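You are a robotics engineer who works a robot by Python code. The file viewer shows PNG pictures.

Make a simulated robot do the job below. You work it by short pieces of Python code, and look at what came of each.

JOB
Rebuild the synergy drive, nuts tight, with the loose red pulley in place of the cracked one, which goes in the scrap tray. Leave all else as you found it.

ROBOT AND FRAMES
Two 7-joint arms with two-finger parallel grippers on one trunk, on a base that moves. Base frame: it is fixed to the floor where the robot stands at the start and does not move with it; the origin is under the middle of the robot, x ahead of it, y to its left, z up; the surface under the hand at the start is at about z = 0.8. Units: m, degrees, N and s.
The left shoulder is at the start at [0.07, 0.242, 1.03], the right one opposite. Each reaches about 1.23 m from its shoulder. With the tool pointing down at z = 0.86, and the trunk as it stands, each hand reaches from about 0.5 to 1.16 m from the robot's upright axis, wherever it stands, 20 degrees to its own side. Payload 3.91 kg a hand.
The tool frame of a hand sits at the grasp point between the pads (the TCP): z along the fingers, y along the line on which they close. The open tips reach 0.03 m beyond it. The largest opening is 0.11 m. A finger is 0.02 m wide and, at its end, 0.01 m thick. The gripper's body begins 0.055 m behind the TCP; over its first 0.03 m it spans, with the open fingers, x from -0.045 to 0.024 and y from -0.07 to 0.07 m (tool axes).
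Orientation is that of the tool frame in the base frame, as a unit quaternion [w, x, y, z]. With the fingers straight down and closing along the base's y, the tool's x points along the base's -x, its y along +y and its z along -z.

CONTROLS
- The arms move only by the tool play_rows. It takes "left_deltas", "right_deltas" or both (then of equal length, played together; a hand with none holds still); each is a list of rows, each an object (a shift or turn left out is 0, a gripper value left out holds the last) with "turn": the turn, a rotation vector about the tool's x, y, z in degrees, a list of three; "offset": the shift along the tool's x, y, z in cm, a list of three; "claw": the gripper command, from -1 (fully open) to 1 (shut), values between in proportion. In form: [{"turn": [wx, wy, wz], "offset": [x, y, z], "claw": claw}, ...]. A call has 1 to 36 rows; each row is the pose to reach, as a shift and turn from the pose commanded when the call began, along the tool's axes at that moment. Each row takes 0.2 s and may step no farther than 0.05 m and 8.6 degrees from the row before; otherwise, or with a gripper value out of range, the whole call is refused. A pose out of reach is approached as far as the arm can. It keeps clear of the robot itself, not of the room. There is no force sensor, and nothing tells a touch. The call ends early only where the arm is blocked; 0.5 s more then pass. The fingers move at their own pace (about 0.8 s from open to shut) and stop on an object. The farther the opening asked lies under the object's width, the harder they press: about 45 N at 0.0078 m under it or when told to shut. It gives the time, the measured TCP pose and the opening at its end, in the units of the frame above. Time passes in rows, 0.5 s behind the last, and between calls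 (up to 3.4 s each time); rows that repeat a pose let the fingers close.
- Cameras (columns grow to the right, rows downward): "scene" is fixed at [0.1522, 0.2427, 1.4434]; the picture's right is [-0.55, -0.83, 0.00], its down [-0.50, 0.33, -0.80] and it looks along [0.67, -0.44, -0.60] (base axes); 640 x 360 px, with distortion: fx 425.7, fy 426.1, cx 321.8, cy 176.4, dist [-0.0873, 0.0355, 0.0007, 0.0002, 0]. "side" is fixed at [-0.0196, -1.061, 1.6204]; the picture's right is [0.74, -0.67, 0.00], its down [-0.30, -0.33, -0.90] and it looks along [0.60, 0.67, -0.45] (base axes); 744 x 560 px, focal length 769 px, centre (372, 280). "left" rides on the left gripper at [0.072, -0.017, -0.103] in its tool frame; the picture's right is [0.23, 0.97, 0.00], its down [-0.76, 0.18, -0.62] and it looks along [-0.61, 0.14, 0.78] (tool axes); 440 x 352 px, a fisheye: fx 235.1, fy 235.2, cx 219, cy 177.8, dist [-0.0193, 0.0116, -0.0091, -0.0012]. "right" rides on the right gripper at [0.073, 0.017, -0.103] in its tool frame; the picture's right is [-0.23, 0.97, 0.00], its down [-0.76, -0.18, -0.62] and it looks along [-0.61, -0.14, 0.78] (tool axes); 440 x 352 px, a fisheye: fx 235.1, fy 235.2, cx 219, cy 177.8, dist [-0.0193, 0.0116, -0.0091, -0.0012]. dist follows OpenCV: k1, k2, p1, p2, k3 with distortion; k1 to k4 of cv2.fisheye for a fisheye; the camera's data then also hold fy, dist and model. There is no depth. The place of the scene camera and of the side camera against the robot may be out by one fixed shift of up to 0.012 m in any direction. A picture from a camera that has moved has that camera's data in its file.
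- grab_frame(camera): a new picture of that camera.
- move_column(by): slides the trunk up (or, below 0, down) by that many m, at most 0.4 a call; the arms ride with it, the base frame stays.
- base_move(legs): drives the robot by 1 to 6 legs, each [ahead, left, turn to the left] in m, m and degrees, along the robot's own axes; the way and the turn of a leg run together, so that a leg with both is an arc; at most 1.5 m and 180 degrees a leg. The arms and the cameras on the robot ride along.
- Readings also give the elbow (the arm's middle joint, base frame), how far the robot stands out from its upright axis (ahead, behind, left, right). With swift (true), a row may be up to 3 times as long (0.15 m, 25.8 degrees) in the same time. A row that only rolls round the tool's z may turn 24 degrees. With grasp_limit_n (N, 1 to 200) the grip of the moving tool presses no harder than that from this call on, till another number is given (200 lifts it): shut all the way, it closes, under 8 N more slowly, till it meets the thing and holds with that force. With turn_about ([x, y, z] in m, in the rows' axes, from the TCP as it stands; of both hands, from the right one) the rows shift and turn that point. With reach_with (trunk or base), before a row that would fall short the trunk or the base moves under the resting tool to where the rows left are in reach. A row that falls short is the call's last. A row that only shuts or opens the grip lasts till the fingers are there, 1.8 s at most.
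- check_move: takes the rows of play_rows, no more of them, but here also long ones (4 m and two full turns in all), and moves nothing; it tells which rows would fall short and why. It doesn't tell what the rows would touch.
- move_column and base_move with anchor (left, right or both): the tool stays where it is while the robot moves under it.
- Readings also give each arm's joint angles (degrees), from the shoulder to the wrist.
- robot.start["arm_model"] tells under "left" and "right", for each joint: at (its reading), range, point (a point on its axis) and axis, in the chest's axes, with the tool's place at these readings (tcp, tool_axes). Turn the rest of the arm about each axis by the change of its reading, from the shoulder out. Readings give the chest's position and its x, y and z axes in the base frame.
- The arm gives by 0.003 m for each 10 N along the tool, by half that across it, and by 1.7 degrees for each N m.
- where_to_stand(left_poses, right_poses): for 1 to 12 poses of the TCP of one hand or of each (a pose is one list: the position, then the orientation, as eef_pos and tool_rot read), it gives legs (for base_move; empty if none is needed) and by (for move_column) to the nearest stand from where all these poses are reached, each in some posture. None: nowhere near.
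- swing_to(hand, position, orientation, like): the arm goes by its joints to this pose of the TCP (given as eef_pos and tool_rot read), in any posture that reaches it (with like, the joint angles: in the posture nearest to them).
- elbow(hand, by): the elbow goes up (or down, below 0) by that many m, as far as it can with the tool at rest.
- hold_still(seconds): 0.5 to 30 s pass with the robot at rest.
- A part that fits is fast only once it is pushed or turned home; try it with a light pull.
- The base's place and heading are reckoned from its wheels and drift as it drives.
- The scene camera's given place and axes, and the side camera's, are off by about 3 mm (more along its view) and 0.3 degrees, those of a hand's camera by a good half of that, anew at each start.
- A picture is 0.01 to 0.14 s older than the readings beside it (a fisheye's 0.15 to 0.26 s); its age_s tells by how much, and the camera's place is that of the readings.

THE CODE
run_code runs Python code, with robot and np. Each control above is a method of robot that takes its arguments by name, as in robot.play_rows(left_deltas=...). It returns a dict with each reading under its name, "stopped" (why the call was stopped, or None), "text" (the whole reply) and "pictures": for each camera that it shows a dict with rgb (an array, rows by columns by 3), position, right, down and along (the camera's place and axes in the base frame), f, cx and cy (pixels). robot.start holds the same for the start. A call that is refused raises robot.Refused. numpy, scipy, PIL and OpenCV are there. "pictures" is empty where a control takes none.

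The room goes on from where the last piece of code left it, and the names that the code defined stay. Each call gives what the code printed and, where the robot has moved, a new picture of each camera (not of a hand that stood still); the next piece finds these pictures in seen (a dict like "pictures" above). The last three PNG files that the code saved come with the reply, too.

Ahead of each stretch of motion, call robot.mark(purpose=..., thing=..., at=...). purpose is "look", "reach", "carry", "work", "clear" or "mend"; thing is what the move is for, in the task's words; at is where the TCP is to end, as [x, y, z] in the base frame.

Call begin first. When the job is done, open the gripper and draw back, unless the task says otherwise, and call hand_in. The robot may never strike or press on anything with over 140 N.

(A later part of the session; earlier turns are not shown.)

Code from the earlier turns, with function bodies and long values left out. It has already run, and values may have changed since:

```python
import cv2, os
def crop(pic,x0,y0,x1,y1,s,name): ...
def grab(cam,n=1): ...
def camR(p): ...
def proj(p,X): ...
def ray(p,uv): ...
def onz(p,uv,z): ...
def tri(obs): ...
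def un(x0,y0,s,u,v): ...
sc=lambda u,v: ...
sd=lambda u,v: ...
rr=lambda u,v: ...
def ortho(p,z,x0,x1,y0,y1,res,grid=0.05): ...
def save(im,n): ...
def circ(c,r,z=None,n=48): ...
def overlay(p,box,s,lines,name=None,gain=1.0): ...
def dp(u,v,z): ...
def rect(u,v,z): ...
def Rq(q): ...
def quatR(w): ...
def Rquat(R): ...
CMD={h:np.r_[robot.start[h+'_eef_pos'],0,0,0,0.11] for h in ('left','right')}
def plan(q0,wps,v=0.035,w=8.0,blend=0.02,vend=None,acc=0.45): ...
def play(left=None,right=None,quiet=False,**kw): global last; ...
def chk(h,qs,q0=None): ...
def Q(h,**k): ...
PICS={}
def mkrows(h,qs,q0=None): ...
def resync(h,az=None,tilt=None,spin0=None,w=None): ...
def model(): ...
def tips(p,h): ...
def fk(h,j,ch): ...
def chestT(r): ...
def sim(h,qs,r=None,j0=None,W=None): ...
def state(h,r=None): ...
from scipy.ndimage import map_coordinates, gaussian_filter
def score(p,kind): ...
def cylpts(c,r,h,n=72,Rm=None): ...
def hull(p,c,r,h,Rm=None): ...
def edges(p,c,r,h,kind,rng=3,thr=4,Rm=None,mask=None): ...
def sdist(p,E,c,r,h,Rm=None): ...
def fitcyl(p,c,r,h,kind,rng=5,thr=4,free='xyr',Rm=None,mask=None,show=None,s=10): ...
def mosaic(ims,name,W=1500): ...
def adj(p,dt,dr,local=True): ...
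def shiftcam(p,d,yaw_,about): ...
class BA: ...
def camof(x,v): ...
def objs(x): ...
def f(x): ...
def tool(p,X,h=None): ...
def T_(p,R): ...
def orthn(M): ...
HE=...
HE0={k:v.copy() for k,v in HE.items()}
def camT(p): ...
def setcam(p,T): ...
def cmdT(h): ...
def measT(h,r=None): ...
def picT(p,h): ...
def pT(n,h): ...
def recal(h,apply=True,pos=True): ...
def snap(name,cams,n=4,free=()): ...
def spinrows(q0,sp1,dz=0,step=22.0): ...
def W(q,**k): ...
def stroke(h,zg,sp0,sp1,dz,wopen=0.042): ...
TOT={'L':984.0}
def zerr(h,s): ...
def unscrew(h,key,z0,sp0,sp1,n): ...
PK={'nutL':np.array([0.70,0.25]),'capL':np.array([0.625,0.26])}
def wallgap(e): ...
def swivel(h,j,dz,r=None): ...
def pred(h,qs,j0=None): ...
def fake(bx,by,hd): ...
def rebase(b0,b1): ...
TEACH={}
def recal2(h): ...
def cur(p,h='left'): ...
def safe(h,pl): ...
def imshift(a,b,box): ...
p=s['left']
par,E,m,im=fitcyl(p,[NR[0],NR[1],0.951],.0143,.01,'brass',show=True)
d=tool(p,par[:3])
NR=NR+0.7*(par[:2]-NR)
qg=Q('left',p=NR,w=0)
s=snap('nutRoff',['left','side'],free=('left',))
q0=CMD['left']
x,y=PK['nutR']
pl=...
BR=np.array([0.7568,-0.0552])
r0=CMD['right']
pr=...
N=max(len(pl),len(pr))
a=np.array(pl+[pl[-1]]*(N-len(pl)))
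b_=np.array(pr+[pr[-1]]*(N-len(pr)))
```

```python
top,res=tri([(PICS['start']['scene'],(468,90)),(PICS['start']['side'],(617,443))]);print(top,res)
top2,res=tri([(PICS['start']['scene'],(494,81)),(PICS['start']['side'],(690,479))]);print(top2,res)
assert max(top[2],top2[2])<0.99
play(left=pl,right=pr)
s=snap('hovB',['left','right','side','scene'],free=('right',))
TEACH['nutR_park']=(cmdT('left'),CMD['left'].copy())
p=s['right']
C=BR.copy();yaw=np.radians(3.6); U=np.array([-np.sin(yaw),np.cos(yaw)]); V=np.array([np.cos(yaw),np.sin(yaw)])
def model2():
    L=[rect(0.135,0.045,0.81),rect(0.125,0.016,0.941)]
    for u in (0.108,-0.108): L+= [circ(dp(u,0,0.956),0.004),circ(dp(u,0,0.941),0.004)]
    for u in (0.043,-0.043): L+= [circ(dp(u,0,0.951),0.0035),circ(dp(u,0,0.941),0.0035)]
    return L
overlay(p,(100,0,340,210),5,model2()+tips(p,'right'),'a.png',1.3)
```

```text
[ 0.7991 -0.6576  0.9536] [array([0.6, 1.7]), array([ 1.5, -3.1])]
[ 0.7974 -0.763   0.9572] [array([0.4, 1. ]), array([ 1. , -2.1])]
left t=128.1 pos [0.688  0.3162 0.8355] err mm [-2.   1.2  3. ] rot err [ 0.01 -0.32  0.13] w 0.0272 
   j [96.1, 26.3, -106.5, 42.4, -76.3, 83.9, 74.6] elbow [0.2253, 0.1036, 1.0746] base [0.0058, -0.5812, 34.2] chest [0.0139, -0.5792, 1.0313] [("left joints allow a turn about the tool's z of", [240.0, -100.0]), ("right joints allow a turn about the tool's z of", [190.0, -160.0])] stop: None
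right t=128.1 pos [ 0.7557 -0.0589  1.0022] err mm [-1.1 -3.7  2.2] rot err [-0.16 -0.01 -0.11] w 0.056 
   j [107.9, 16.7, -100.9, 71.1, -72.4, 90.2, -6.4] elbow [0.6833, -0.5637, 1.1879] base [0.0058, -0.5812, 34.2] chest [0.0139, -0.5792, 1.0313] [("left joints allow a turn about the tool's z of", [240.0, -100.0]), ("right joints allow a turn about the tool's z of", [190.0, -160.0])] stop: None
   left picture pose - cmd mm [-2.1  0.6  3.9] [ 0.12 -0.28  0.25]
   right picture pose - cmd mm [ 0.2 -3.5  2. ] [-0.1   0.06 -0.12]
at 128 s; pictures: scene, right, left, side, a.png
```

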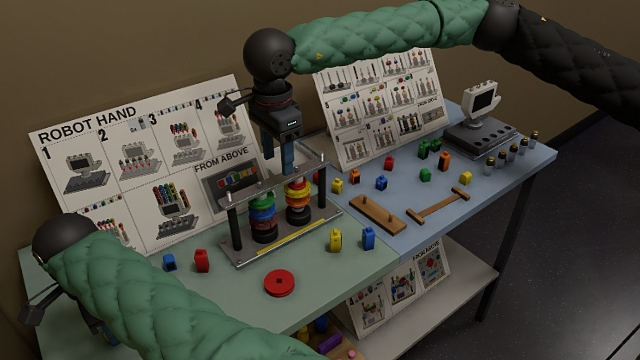

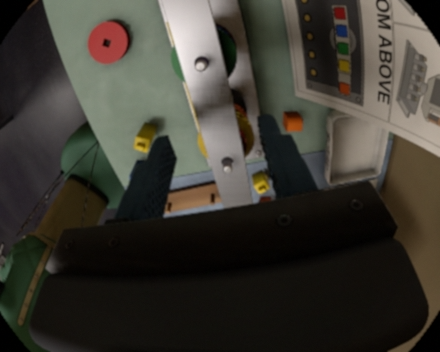

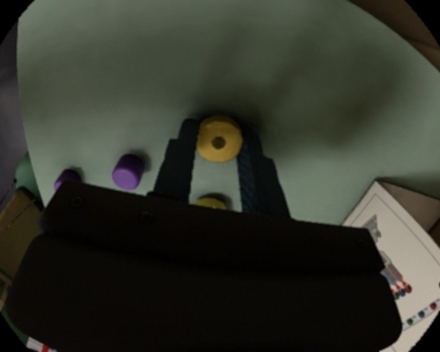

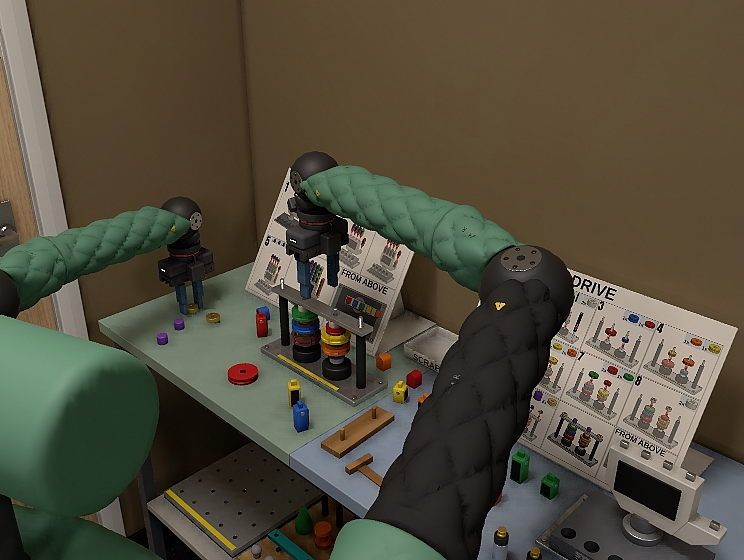

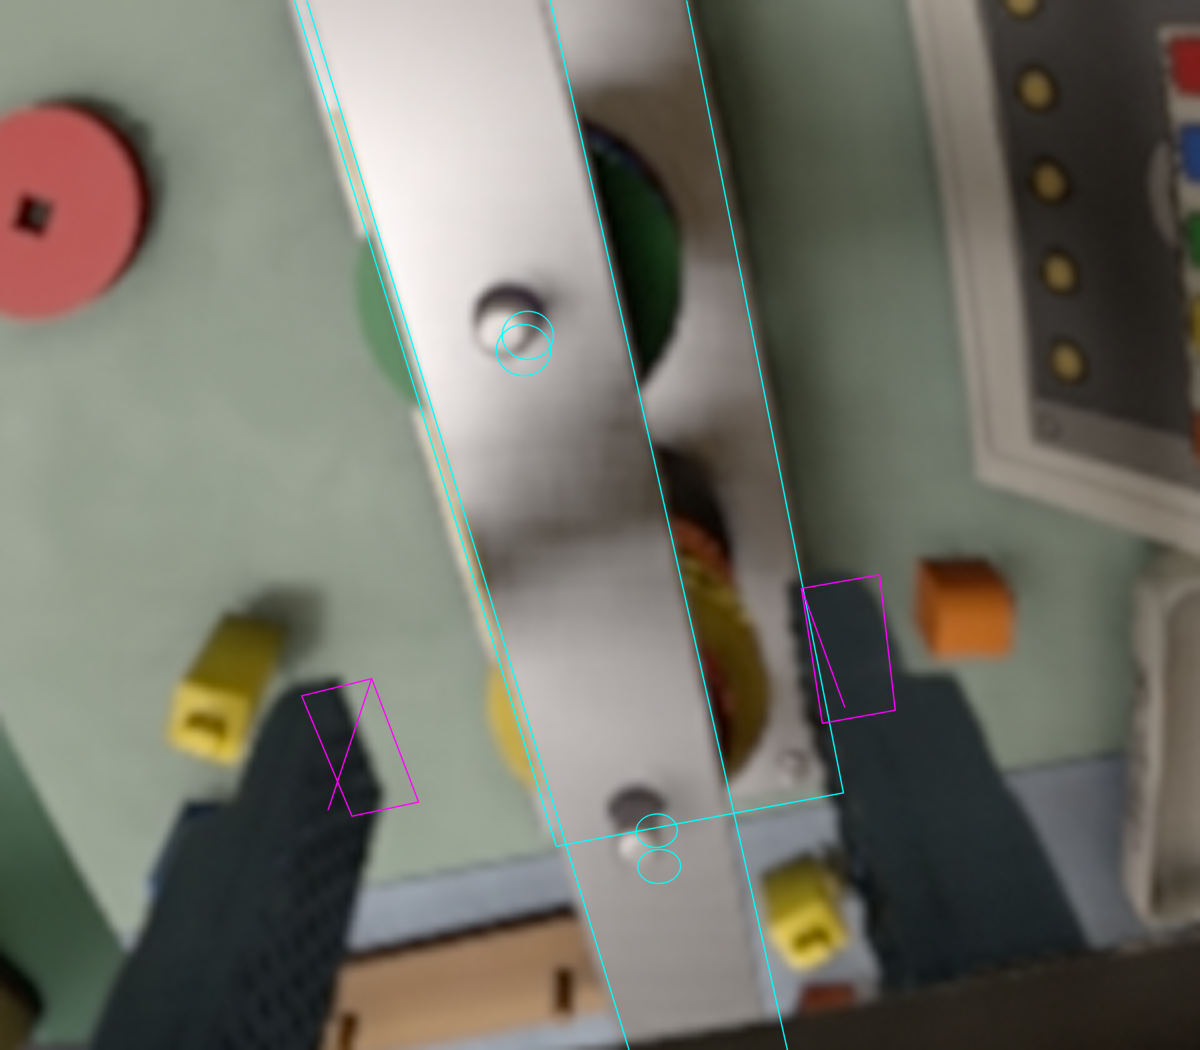

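```python
HE['right']=HE0['right'].copy();HE['right'][1,3]+=0.0029
robot.mark(purpose='reach',thing='bridge of the synergy drive',at=[BR[0],BR[1],0.951])
r0=CMD['right'];pr=plan(r0,[W(r0,z=0.951,dy=0.001,w=0.048)],v=0.015)
pl=[Q('left',dz=-0.002),Q('left',dz=-0.004)]
play(left=pl,right=pr)
s=snap('B0',['left','right','side'],free=('right',))
print(imshift(PICS['hovB']['side'],s['side'],(160,252,215,285)))
p=s['right']
overlay(p,(100,0,340,210),5,model2()+tips(p,'right'),'a.png',1.3)
```

```text
left t=130.0 pos [0.6881 0.3162 0.8355] err mm [-1.9  1.2  7. ] rot err [ 0.01 -0.32  0.13] w 0.0272 
   j [96.0, 26.2, -106.5, 42.1, -76.3, 83.9, 74.5] elbow [0.2228, 0.1083, 1.0721] base [0.0058, -0.5812, 34.2] chest [0.0131, -0.5787, 1.031] [("left joints allow a turn about the tool's z of", [240.0, -100.0]), ("right joints allow a turn about the tool's z of", [190.0, -160.0])] stop: None
right t=130.0 pos [ 0.7557 -0.0572  0.9529] err mm [-1.1 -3.   1.9] rot err [ 0.17 -0.32 -0.11] w 0.0482 
   j [105.3, 17.1, -101.8, 72.8, -74.7, 87.1, -5.4] elbow [0.6919, -0.5626, 1.1619] base [0.0058, -0.5812, 34.2] chest [0.0131, -0.5787, 1.031] [("left joints allow a turn about the tool's z of", [240.0, -100.0]), ("right joints allow a turn about the tool's z of", [190.0, -160.0])] stop: None
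   left picture pose - cmd mm [-2.   0.6  7.8] [ 0.14 -0.29  0.27]
   right picture pose - cmd mm [-1.5 -3.7  1.2] [ 0.05 -0.27 -0.04]
(array([0.02, 0.02]), 0.989)
at 130 s; pictures: scene, right, side, a.png
```

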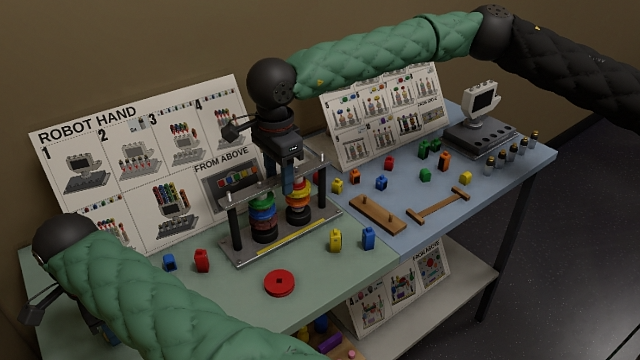

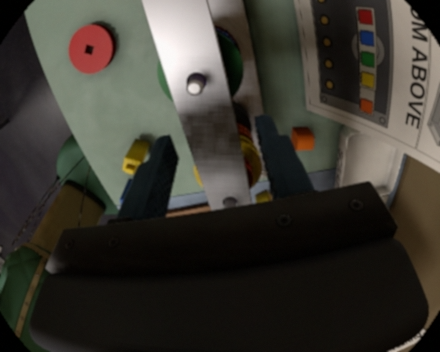

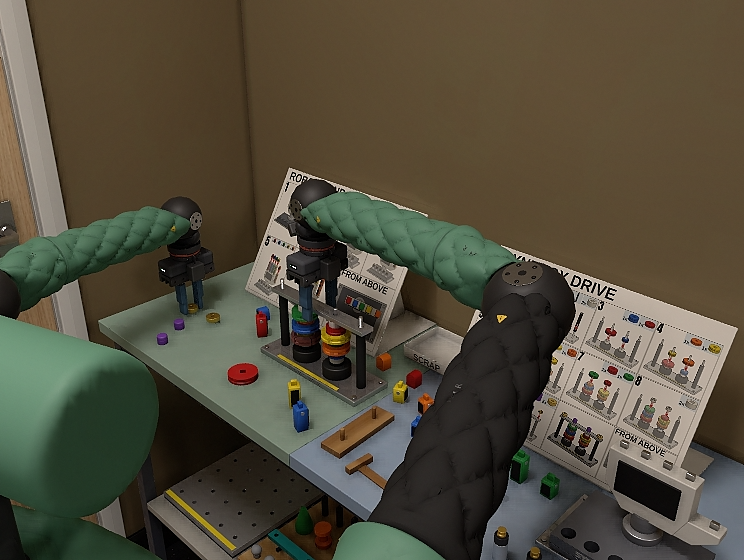

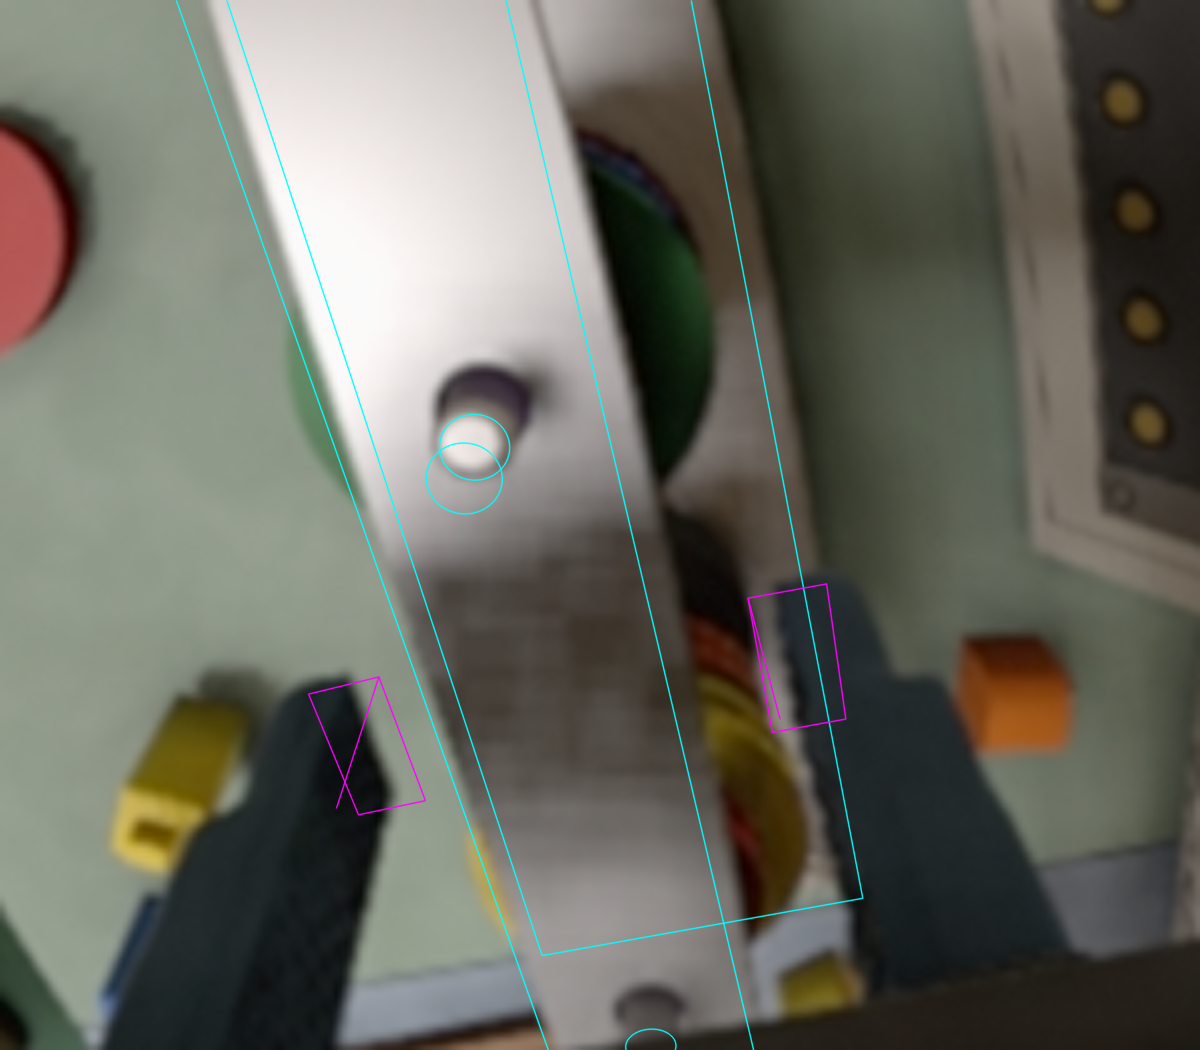

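```python
_plan0=plan
def plan(q0,wps,wstep=0.012,**k):
    rows=_plan0(q0,wps,**k)
    # the opening changes in a few clear steps (small steps make the jaws hunt)
    ws=[r[6] for r in rows]; w=q0[6]; targets=sorted(set([a[6] for a in wps]+[q0[6]]))
    for i,r in enumerate(rows):
        if abs(ws[i]-w)>1e-6:
            j=i
            while j+1<len(rows) and abs(ws[j+1]-ws[j])>1e-6 and abs(ws[j+1]-w)<=0.03 and (ws[j+1]-ws[j])*(ws[i]-w)>0: j+=1
            if (ws[i]-w)*((ws[i]-ws[i-1]) if i else (ws[i]-w))>0: w=ws[j]
        r[6]=w
    rows[-1][6]=wps[-1][6]
    return rows
print([round(r[6],3) for r in plan(np.array([0,0,0,0,0,0,.056]),[np.array([0,0,.05,0,0,0,.048])],v=.015)])
print([round(r[6],3) for r in plan(np.array([0,0,0,0,0,0,.04]),[np.array([0,0,.1,0,0,0,.04]),np.array([0,.2,.1,0,0,0,.11]),np.array([0,.2,0,0,0,0,.07])])])
s=snap('B0b',['right','side'])
print(imshift(PICS['B0']['right'],s['right'],(130,20,260,110)),imshift(PICS['B0']['right'],s['right'],(245,110,285,150)))
p=s['right']
overlay(p,(100,0,340,210),5,model2()+tips(p,'right'),'a.png',1.3)
```

```text
[np.float64(0.048), np.float64(0.048), np.float64(0.048), np.float64(0.048), np.float64(0.048), np.float64(0.048)]
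[np.float64(0.04), np.float64(0.04), np.float64(0.04), np.float64(0.063), np.float64(0.063), np.float64(0.063), np.float64(0.087), np.float64(0.087), np.float64(0.106), np.float64(0.106), np.float64(0.081), np.float64(0.081), np.float64(0.07), np.float64(0.07)]
   right picture pose - cmd mm [-1.5 -3.7  1.2] [ 0.05 -0.27 -0.04]
(array([0.  , 0.02]), 1.0) (array([0.01, 0.  ]), 1.0)
at 130 s; pictures: a.png
```

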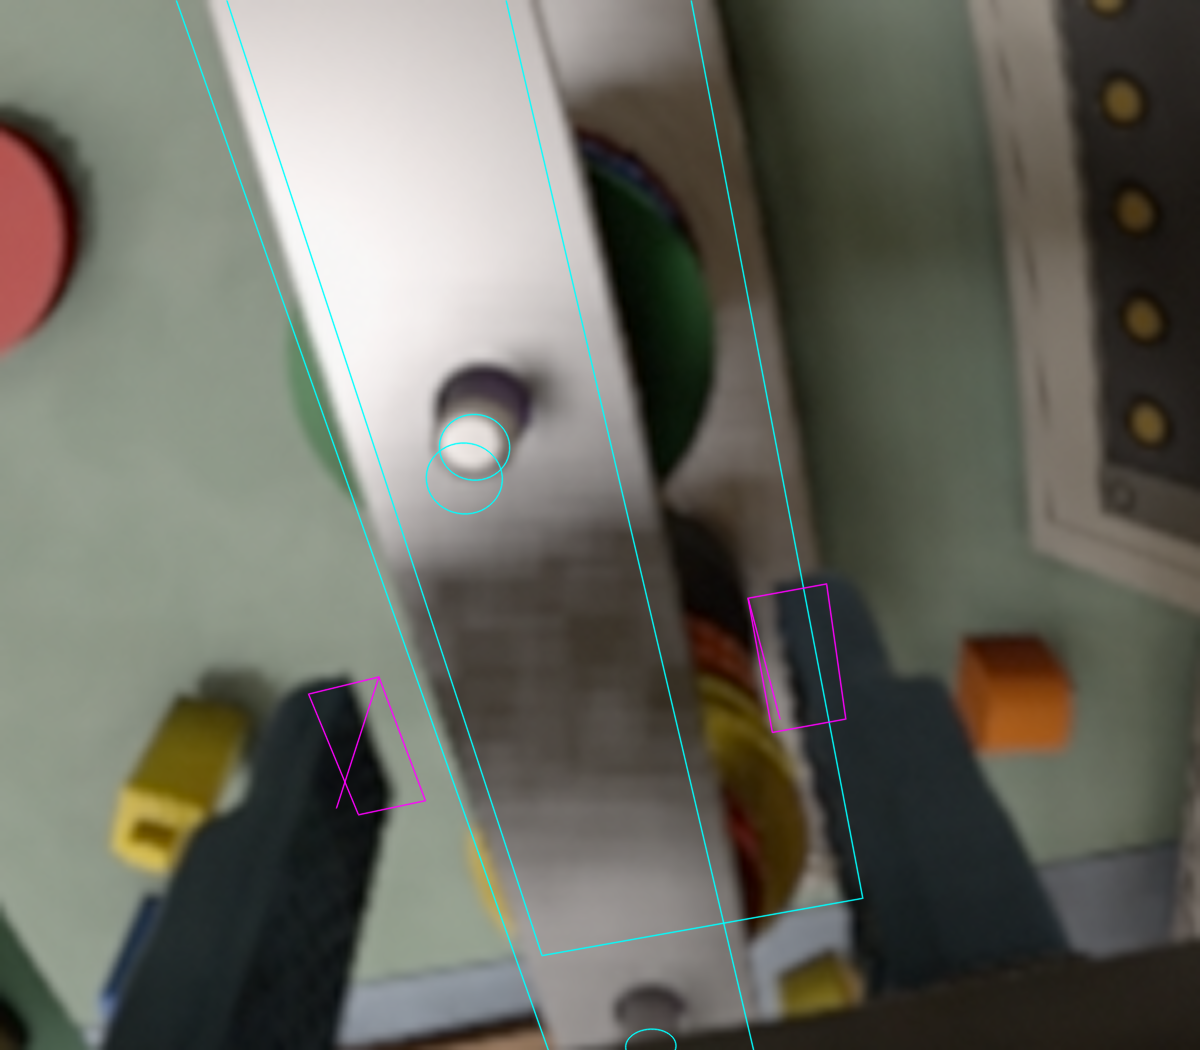

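```python
def rectify(p,h,zt,xr,yr,res=0.0002,gain=1.3,R=None,t=None,grid=0.01):
    """picture mapped on a plane of the tool frame (tool z=zt); rows: tool x downwards from xr[1]"""
    R=p[h+'_R'] if R is None else R; t=p[h+'_p'] if t is None else t
    xs=np.arange(xr[1],xr[0],-res);ys=np.arange(yr[0],yr[1],res);XX,YY=np.meshgrid(xs,ys,indexing='ij')
    X=np.stack([XX.ravel(),YY.ravel(),np.full(XX.size,zt)],1)@R.T+t
    uv=proj(p,X).reshape(XX.shape+(2,)).astype(np.float32)
    raw=cv2.remap(p['rgbf'].astype(np.float32),uv[...,0],uv[...,1],cv2.INTER_CUBIC)
    im=(255*(np.clip(raw,0,255)/255)**(1/gain)).astype(np.uint8)
    if grid:
        for x in np.arange(np.ceil(xr[0]/grid)*grid,xr[1],grid): r=int(round((xr[1]-x)/res)); im[r:r+1,::6]=(0,255,255); cv2.putText(im,'%d'%round(x*1000),(2,r-2),0,0.35,(255,255,0),1)
        for y in np.arange(np.ceil(yr[0]/grid)*grid,yr[1],grid): c=int(round((y-yr[0])/res)); im[::6,c:c+1]=(0,255,255); cv2.putText(im,'%d'%round(y*1000),(c+2,10),0,0.35,(255,255,0),1)
    return im,raw,xs,ys
im,raw,xs,ys=rectify(p,'right',0.0115,(-0.05,0.1),(-0.04,0.04))
for x in(0.09,0.08,0.07,0.06,0.03,0.02,0.01,0.0,-0.01,-0.02,-0.03):
    i=np.argmin(abs(xs-x));g=np.linalg.norm(np.gradient(gaussian_filter(raw[i-8:i+8].mean(0),(2,0)),axis=0),axis=1)
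    a=(ys>-0.023)&(ys<-0.013);b_=(ys>0.013)&(ys<0.023)
    ya=ys[a][np.argmax(g[a])];yb=ys[b_][np.argmax(g[b_])];print(x,round(ya*1e3,1),round(yb*1e3,1),'centre',round((ya+yb)*500,2))
save(im,'a.png')
```

```text
0.09 -13.0 13.2 centre 0.1
0.08 -13.0 16.0 centre 1.5
0.07 -13.0 16.4 centre 1.7
0.06 -13.0 16.4 centre 1.7
0.03 -13.0 16.0 centre 1.5
0.02 -13.0 16.2 centre 1.6
0.01 -21.2 23.0 centre 0.9
0.0 -22.8 21.8 centre -0.5
-0.01 -13.0 15.8 centre 1.4
-0.02 -13.0 15.8 centre 1.4
-0.03 -13.0 17.0 centre 2.0
at 130 s; pictures: a.png
```

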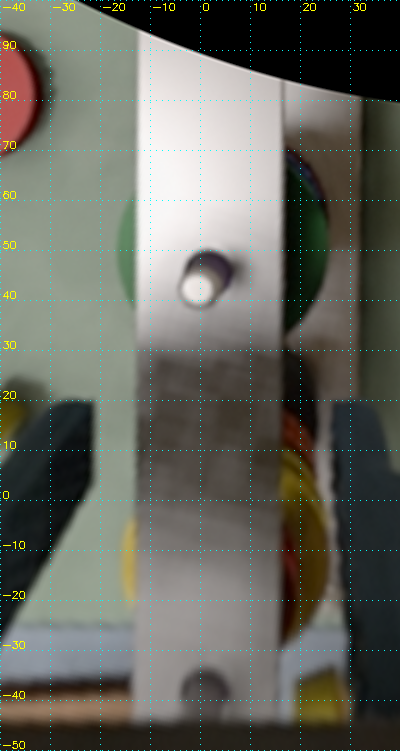

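```python
def toolmove(h,dx=0,dy=0,dz=0,q=None):
    q=CMD[h].copy() if q is None else np.array(q,float); q[:3]+=Rq(q)@np.array([dx,dy,dz]); return q
r1=toolmove('right',dx=0.003,dy=0.0015)
ql=Q('left',z=0.834)
TEACH['nutR_park']=(T_(ql[:3],Rq(ql)),ql.copy())
play(left=[ql,ql,W(ql,w=0.045)],right=[r1,r1,W(r1,w=0)])
s=snap('B1',['right','side','scene']);TEACH['R_bridge']=(cmdT('right'),CMD['right'].copy())
im,raw,xs,ys=rectify(s['right'],'right',0.0115,(-0.05,0.1),(-0.04,0.04))
mosaic([im,overlay(s['side'],(265,255,385,345),7,[],None,1.5)],'a.png')
```

```text
left t=131.2 pos [0.6882 0.3149 0.8326] err mm [-1.8 -0.1 -1.4] rot err [-0.07 -0.25  0.13] w 0.045 
   j [96.1, 26.5, -106.5, 42.9, -76.3, 83.9, 74.9] elbow [0.2248, 0.1058, 1.0743] base [0.0058, -0.5812, 34.2] chest [0.0151, -0.5771, 1.0309] [("left joints allow a turn about the tool's z of", [240.0, -100.0]), ("right joints allow a turn about the tool's z of", [190.0, -160.0])] stop: None
right t=131.2 pos [ 0.7577 -0.0531  0.9522] err mm [-0.4 -2.   1.2] rot err [-0.08 -0.08  0.05] w 0.0291 
   j [105.3, 16.8, -101.7, 72.1, -74.5, 87.4, -5.8] elbow [0.6887, -0.5606, 1.1639] base [0.0058, -0.5812, 34.2] chest [0.0151, -0.5771, 1.0309] [("left joints allow a turn about the tool's z of", [240.0, -100.0]), ("right joints allow a turn about the tool's z of", [190.0, -160.0])] stop: None
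   right picture pose - cmd mm [ 1.1 -3.1  2.6] [-0.1  -0.14 -0.04]
at 131 s; pictures: scene, right, left, side, a.png
```

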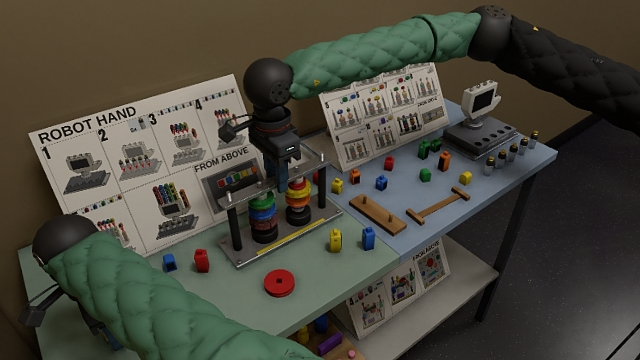

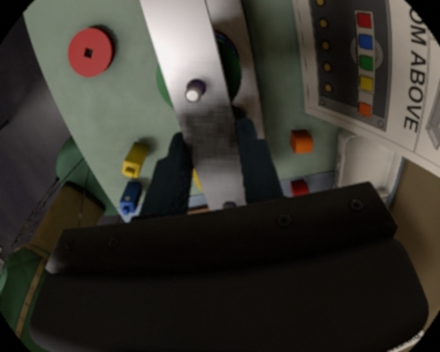

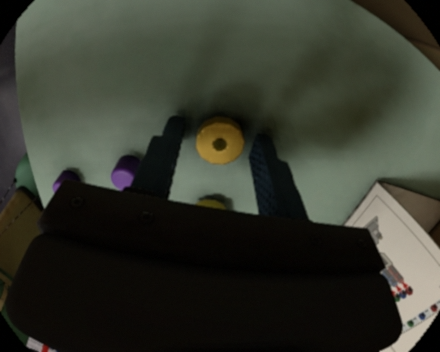

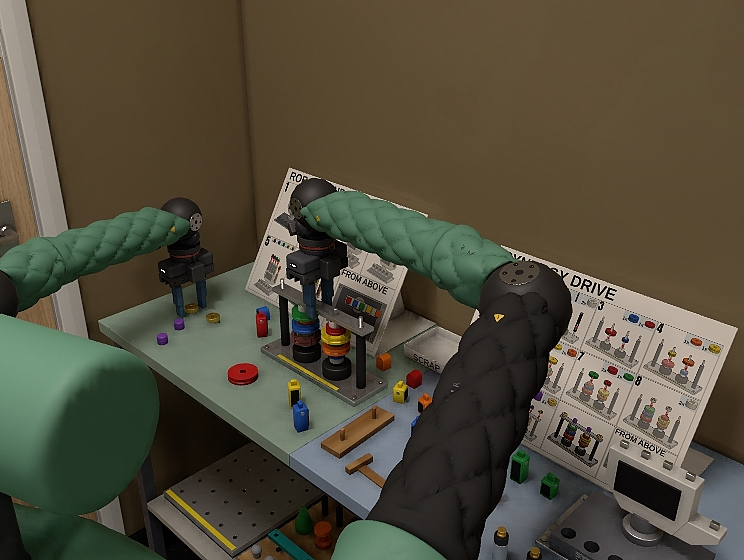

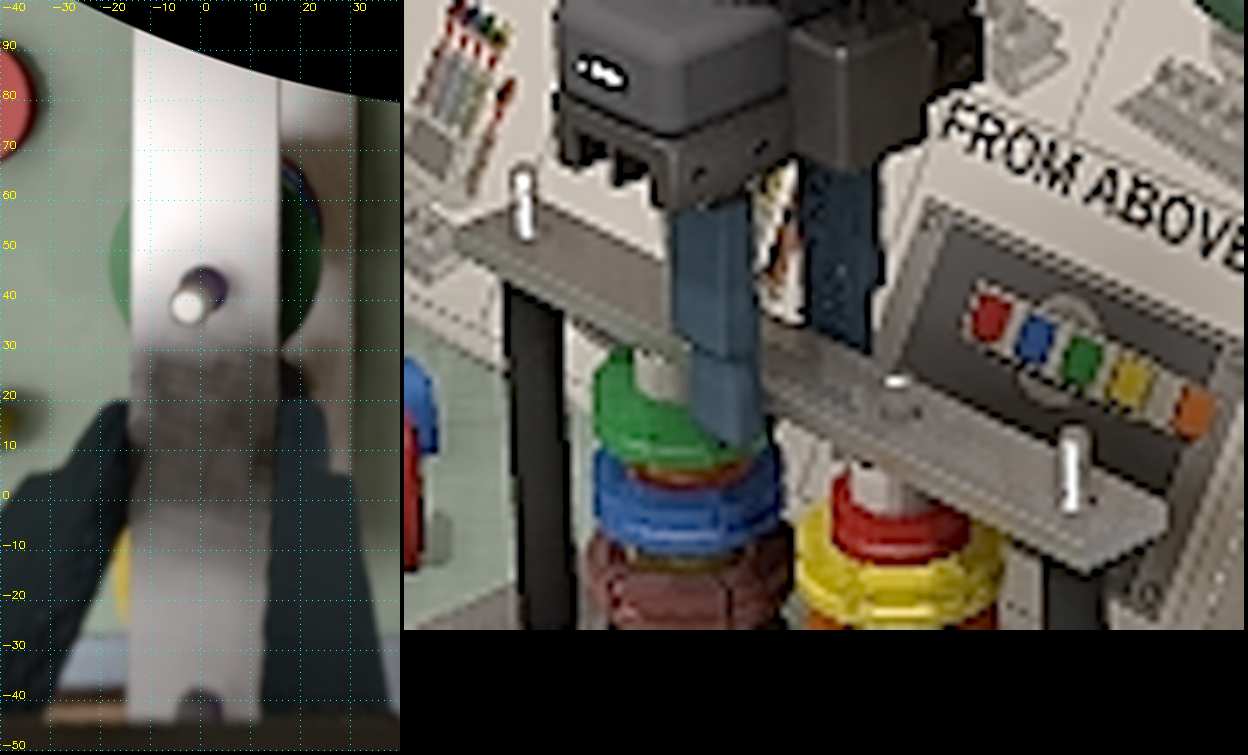

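```python
robot.mark(purpose='work',thing='lift the bridge off the studs',at=[BR[0],BR[1],0.981])
r1=toolmove('right',dy=-0.0006)
pr=[W(r1,dz=d) for d in(0.001,0.004,0.008,0.013,0.018,0.023,0.027,0.0295,0.030,0.030)]
q0=CMD['left'];pl=plan(q0,[W(q0,z=0.93),W(q0,p=[0.66,0.27,1.0],spin=245,tilt=8,az=1)],v=0.025,blend=0.04)
print(len(pl));safe('left',pl)
play(left=pl,right=pr)
s=snap('B2',['right','side','scene']);TEACH['R_bridge_up']=(cmdT('right'),CMD['right'].copy())
im,raw,xs,ys=rectify(s['right'],'right',0.0115,(-0.05,0.1),(-0.04,0.04))
mosaic([im,overlay(s['side'],(265,245,385,345),7,[],None,1.5)],'a.png')
```

```text
10
   rows 10 wall gap 0.217 j7 [56. 74.] end j [ 106.   34. -102.   59.  -76.   87.   56.]
left t=134.3 pos [0.6601 0.2683 0.9988] err mm [ 0.1 -1.7 -1.2] rot err [-0.04  0.01  0.36] w 0.045 
   j [106.9, 34.8, -103.1, 60.1, -75.4, 85.6, 56.2] elbow [0.1393, 0.1329, 1.1579] base [0.0058, -0.5812, 34.2] chest [0.0132, -0.5765, 1.0312] [("left joints allow a turn about the tool's z of", [220.0, -120.0]), ("right joints allow a turn about the tool's z of", [190.0, -160.0])] stop: None
right t=134.3 pos [ 0.7561 -0.0521  0.9806] err mm [-1.4 -1.  -0.4] rot err [-0.08 -0.08  0.05] w 0.0291 
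   j [107.1, 16.4, -101.6, 71.3, -73.1, 88.8, -6.3] elbow [0.6892, -0.5585, 1.1814] base [0.0058, -0.5812, 34.2] chest [0.0132, -0.5765, 1.0312] [("left joints allow a turn about the tool's z of", [220.0, -120.0]), ("right joints allow a turn about the tool's z of", [190.0, -160.0])] stop: None
   right picture pose - cmd mm [ 0.3 -1.7  0.1] [-0.07 -0.15  0.07]
at 134 s; pictures: scene, right, left, side, a.png
```

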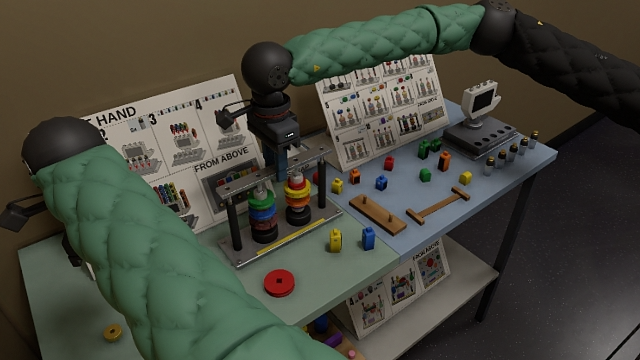

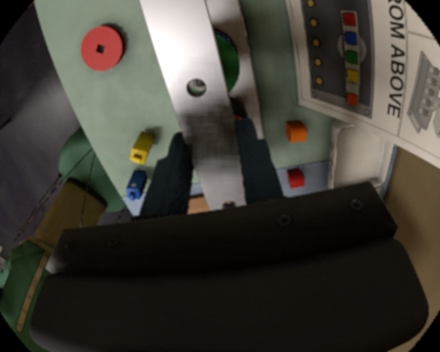

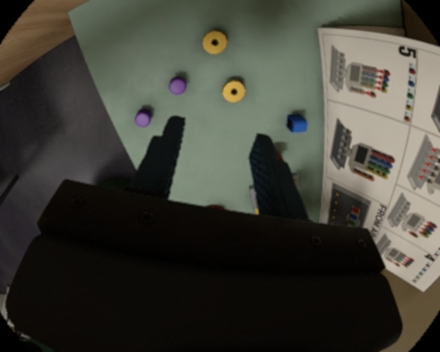

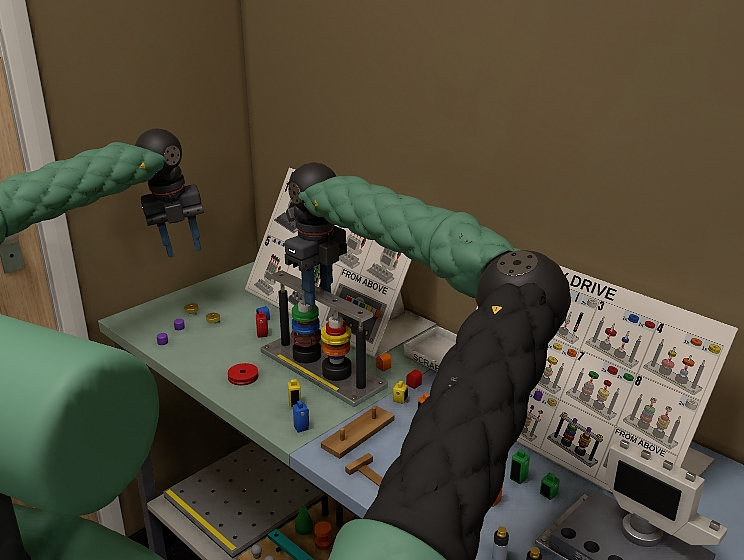

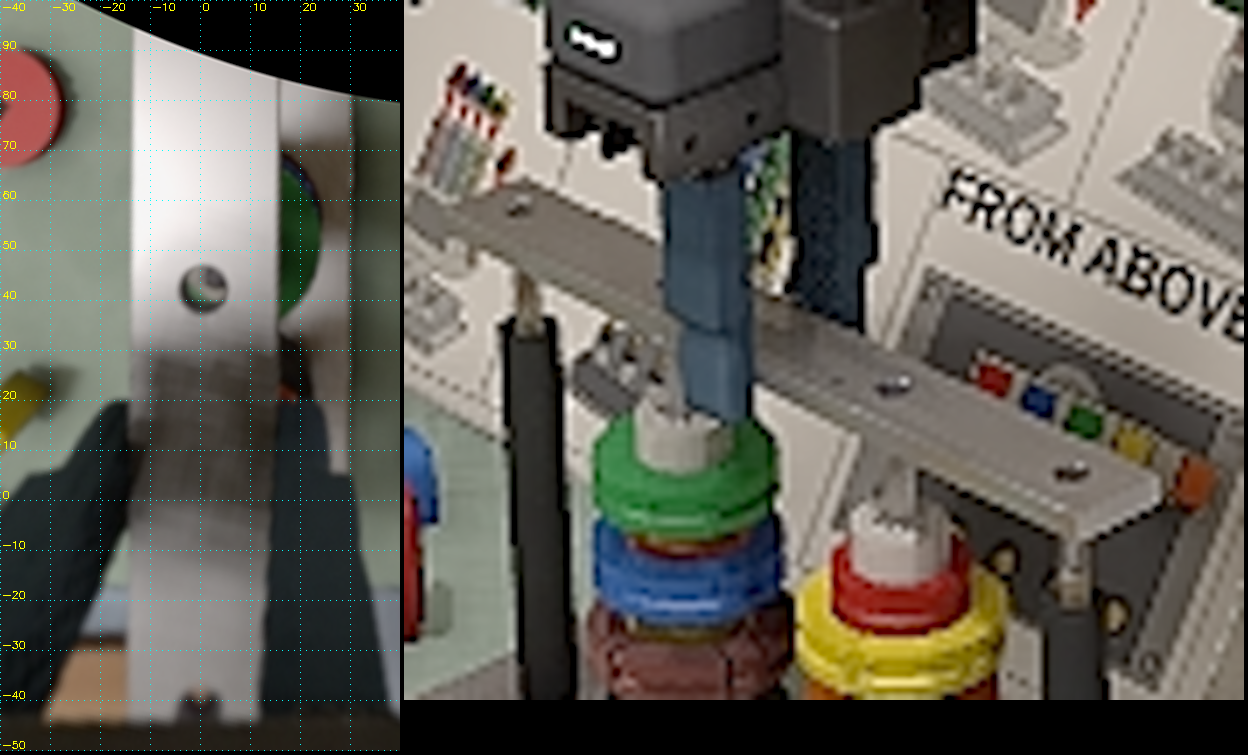

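```python
SH=np.array([0.7540,-0.0111]);AZ=3.6
def gq(xy,zb,az=AZ,w=0.0,px=0.003,dz=0.002):
    a=np.radians(az);o=0.0063+px
    return np.array([xy[0]-o*np.cos(a),xy[1]-o*np.sin(a),zb+dz+0.031,az,30,180,w])
robot.mark(purpose='carry',thing='bridge, held aside; the left hand goes for the white spacer',at=[0.76,-0.47,1.06])
r0=CMD['right'];pr=plan(r0,[W(r0,z=1.03),W(r0,p=[0.76,-0.47,1.06])],v=[0.02,0.04],blend=0.03)
q0=CMD['left'];qh=gq(SH,0.963,w=0.045)
pl=[q0]*3+plan(q0,[W(qh,dz=0.03,dx=-0.015),qh],v=[0.035,0.012],blend=0.025)+[qh]
safe('left',pl);safe('right',pr)
N=max(len(pl),len(pr));a=np.array(pl+[pl[-1]]*(N-len(pl)));b_=np.array(pr+[pr[-1]]*(N-len(pr)))
print(np.round(np.linalg.norm(a[:,:2]-b_[:,:2],axis=1),2))
assert np.linalg.norm(a[:,:2]-b_[:,:2],axis=1).min()>0.29
play(left=pl,right=pr)
s=snap('hovW',['left','right','side','scene'],free=('left',))
mosaic([overlay(s['left'],(150,60,290,200),6,tips(s['left'],'left'),None,1.3),overlay(s['side'],(280,275,360,385),8,[],None,1.5)],'a.png')
```

```text
rows 17 wall gap 0.207 j7 [28. 56.] end j [106.  32. -99.  89. -90.  64.  28.]
   rows 15 wall gap 0.996 j7 [-8. -4.] end j [ 119.   60. -101.  111.  -71.   98.   -8.]
[0.34 0.34 0.35 0.37 0.39 0.4  0.4  0.41 0.41 0.42 0.42 0.43 0.44 0.45 0.46 0.46 0.46]
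left t=138.6 pos [ 0.7446 -0.0114  0.9945] err mm [-0.1  0.3 -1.5] rot err [ 0.08 -0.16  0.1 ] w 0.045 
   j [106.5, 32.3, -99.3, 89.0, -90.4, 62.4, 28.4] elbow [0.1594, 0.1247, 1.1562] base [0.0058, -0.5812, 34.2] chest [0.0148, -0.5828, 1.0293] [("left joints allow a turn about the tool's z of", [200.0, -140.0]), ("right joints allow a turn about the tool's z of", [180.0, -160.0])] stop: None
right t=138.6 pos [ 0.7572 -0.4706  1.0622] err mm [-2.8 -0.6  2.2] rot err [-0.08 -0.08  0.05] w 0.0291 
   j [119.6, 59.4, -100.9, 111.0, -71.4, 98.2, -7.9] elbow [0.6745, -0.9652, 1.1723] base [0.0058, -0.5812, 34.2] chest [0.0148, -0.5828, 1.0293] [("left joints allow a turn about the tool's z of", [200.0, -140.0]), ("right joints allow a turn about the tool's z of", [180.0, -160.0])] stop: None
   left picture pose - cmd mm [-0.1  1.7 -1.6] [ 0.   -0.09  0.11]
   right picture pose - cmd mm [-1.8 -3.   3.4] [-0.07 -0.04  0.05]
at 139 s; pictures: scene, right, left, side, a.png
```

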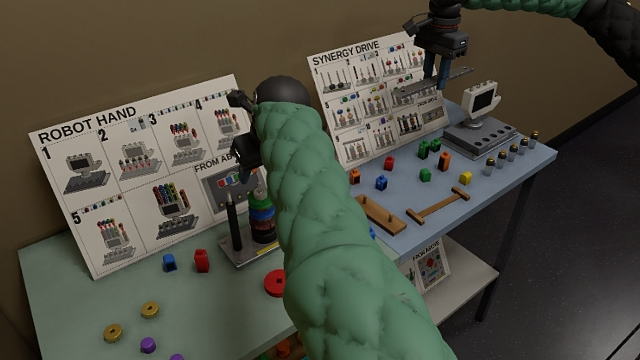

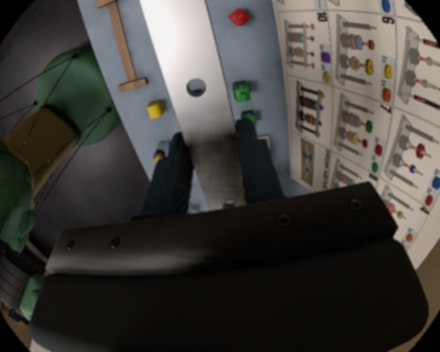

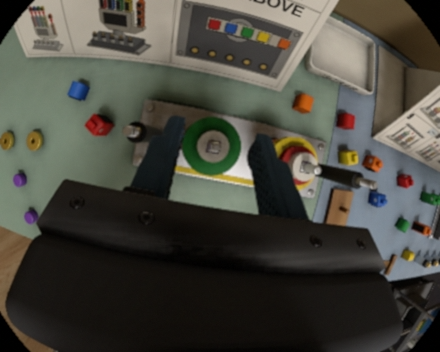

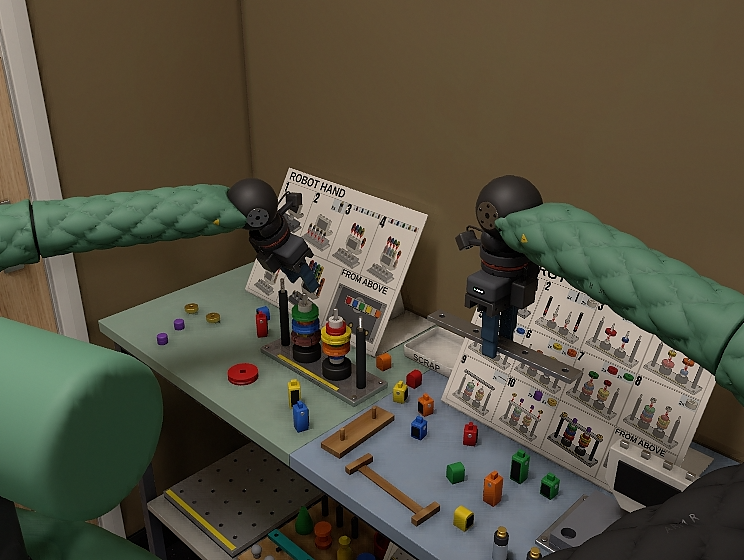

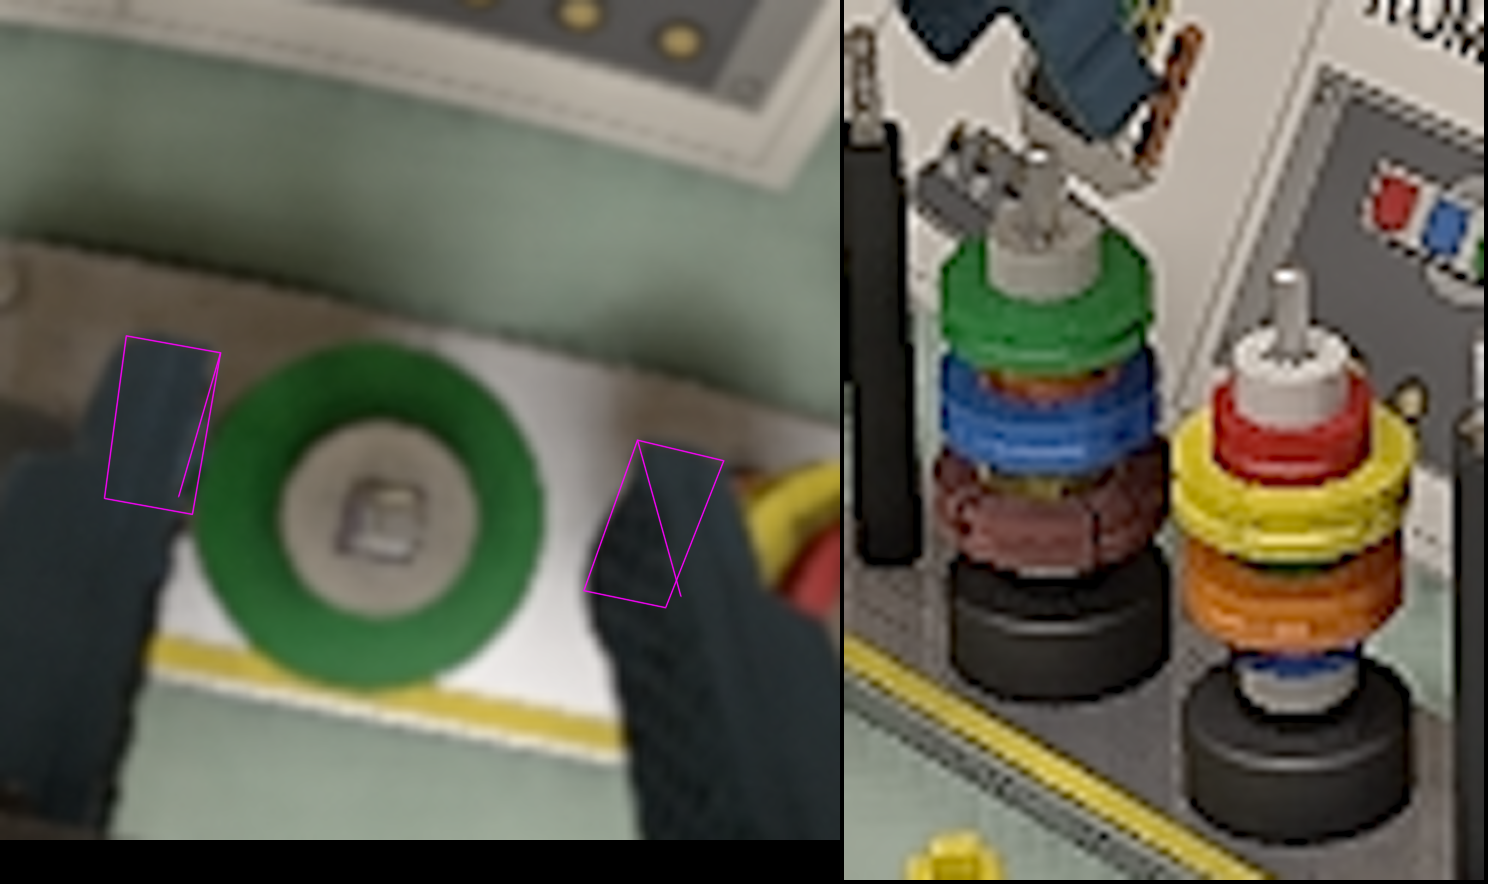

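```python
Dd=PICS['hovW']['side']
def cylhit(p,uv,c,r):
    d=ray(p,uv)[0];o=np.array(p['position']);a=d[:2]@d[:2];b_=2*d[:2]@(o[:2]-c);cc=(o[:2]-c)@(o[:2]-c)-r*r
    t=(-b_-np.sqrt(max(b_*b_-4*a*cc,0)))/(2*a);return (o+t*d)[2]
p=PICS['hovW']['left']
for k,z,r_,h_,kind in(('white',0.928,0.014,0.011,'white'),('green',0.916,0.026,0.012,'green')):
    if kind=='white': p['sc_white']=gaussian_filter(p['rgbf'][...,0],0.4)
    par,E,m,im=fitcyl(p,[SH[0],SH[1],z],r_,h_,kind,show=True);print(k,par,m)
ST={'hub':(.0275,.813,.835),'w0':(.014,.835,.846),'red':(.030,.846,.859),'yel':(.018,.859,.872),'blue':(.027,.872,.885),'ora':(.020,.885,.898),'green':(.026,.898,.911),'w1':(.014,.911,.923)}
def front(c,r,z,p):
    a0=np.arctan2(p['position'][1]-c[1],p['position'][0]-c[0]);a=a0+np.linspace(-np.pi/2,np.pi/2,25);return np.stack([c[0]+r*np.cos(a),c[1]+r*np.sin(a),0*a+z],1)
c=np.array([0.7525,-0.0105])
L=[]
for k,(r_,z0,z1) in ST.items(): L+=[front(c,r_,z0,Dd),(front(c,r_,z1,Dd),(255,255,0))]
mosaic([overlay(Dd,(285,285,328,370),13,[],None,1.7),overlay(Dd,(285,285,328,370),13,L,None,1.7)],'a.png')
```

```text
white [ 0.7541 -0.0126  0.928   0.0133  0.011 ] 0.09780125749850299
green [ 0.7542 -0.0123  0.916   0.0255  0.012 ] 0.11364492541054005
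at 139 s; pictures: a.png
```

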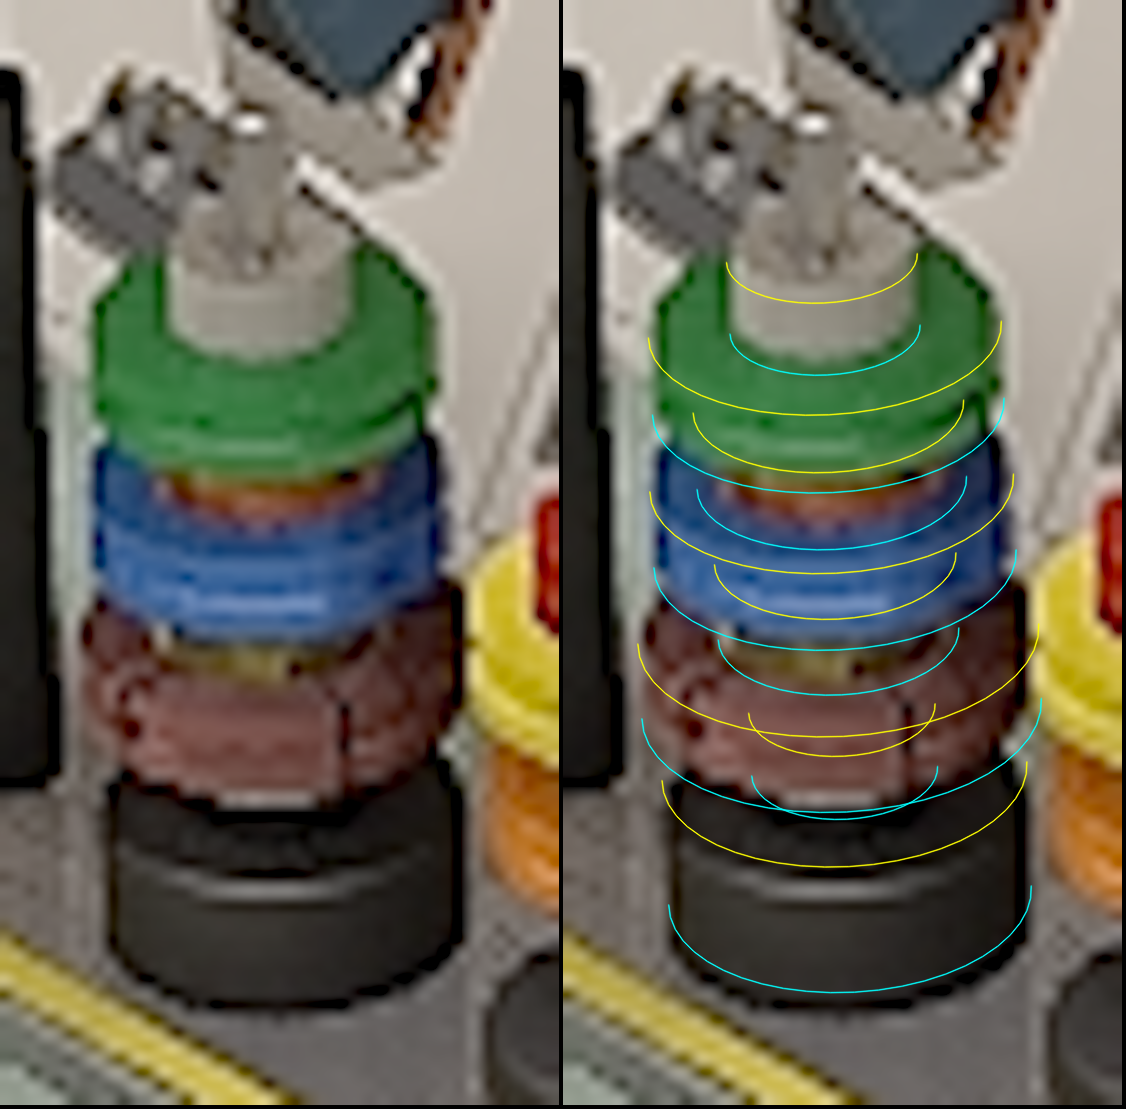

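```python
for k,v,u_,r_ in[('white top',288,258,.0135),('white bot',360,260,.0135),('green top',405,255,.0255),('green bot',478,258,.0255),('ora bot',528,262,.018),('blue top',562,262,.026),('blue bot',642,266,.026),('yel bot',680,268,.017),('red top',712,268,.0285),('red bot',793,272,.0285),('w0 bot',808,272,.0135),('hub top',888,275,.0265),('hub bot',1008,278,.0265)]:
    print(k,round(cylhit(Dd,un(285,285,13,u_,v),c,r_),4))
d=ray(Dd,un(285,285,13,252,122))[0];o=Dd['position'];t=((c-o[:2])@d[:2])/(d[:2]@d[:2]);print('pin top',o+t*d)
mosaic([overlay(Dd,(285,260,335,305),14,tips(Dd,'left'),None,1.7),overlay(PICS['capL1']['side'],(280,255,330,300),14,tips(PICS['capL1']['side'],'left'),None,1.7)],'a.png')
```

```text
white top 0.9251
white bot 0.9132
green top 0.9123
green bot 0.9001
ora bot 0.8875
blue top 0.8863
blue bot 0.8727
yel bot 0.8609
red top 0.8623
red bot 0.8483
w0 bot 0.8366
hub top 0.8306
hub bot 0.8096
pin top [ 0.7524 -0.0105  0.9454]
at 139 s; pictures: a.png
```

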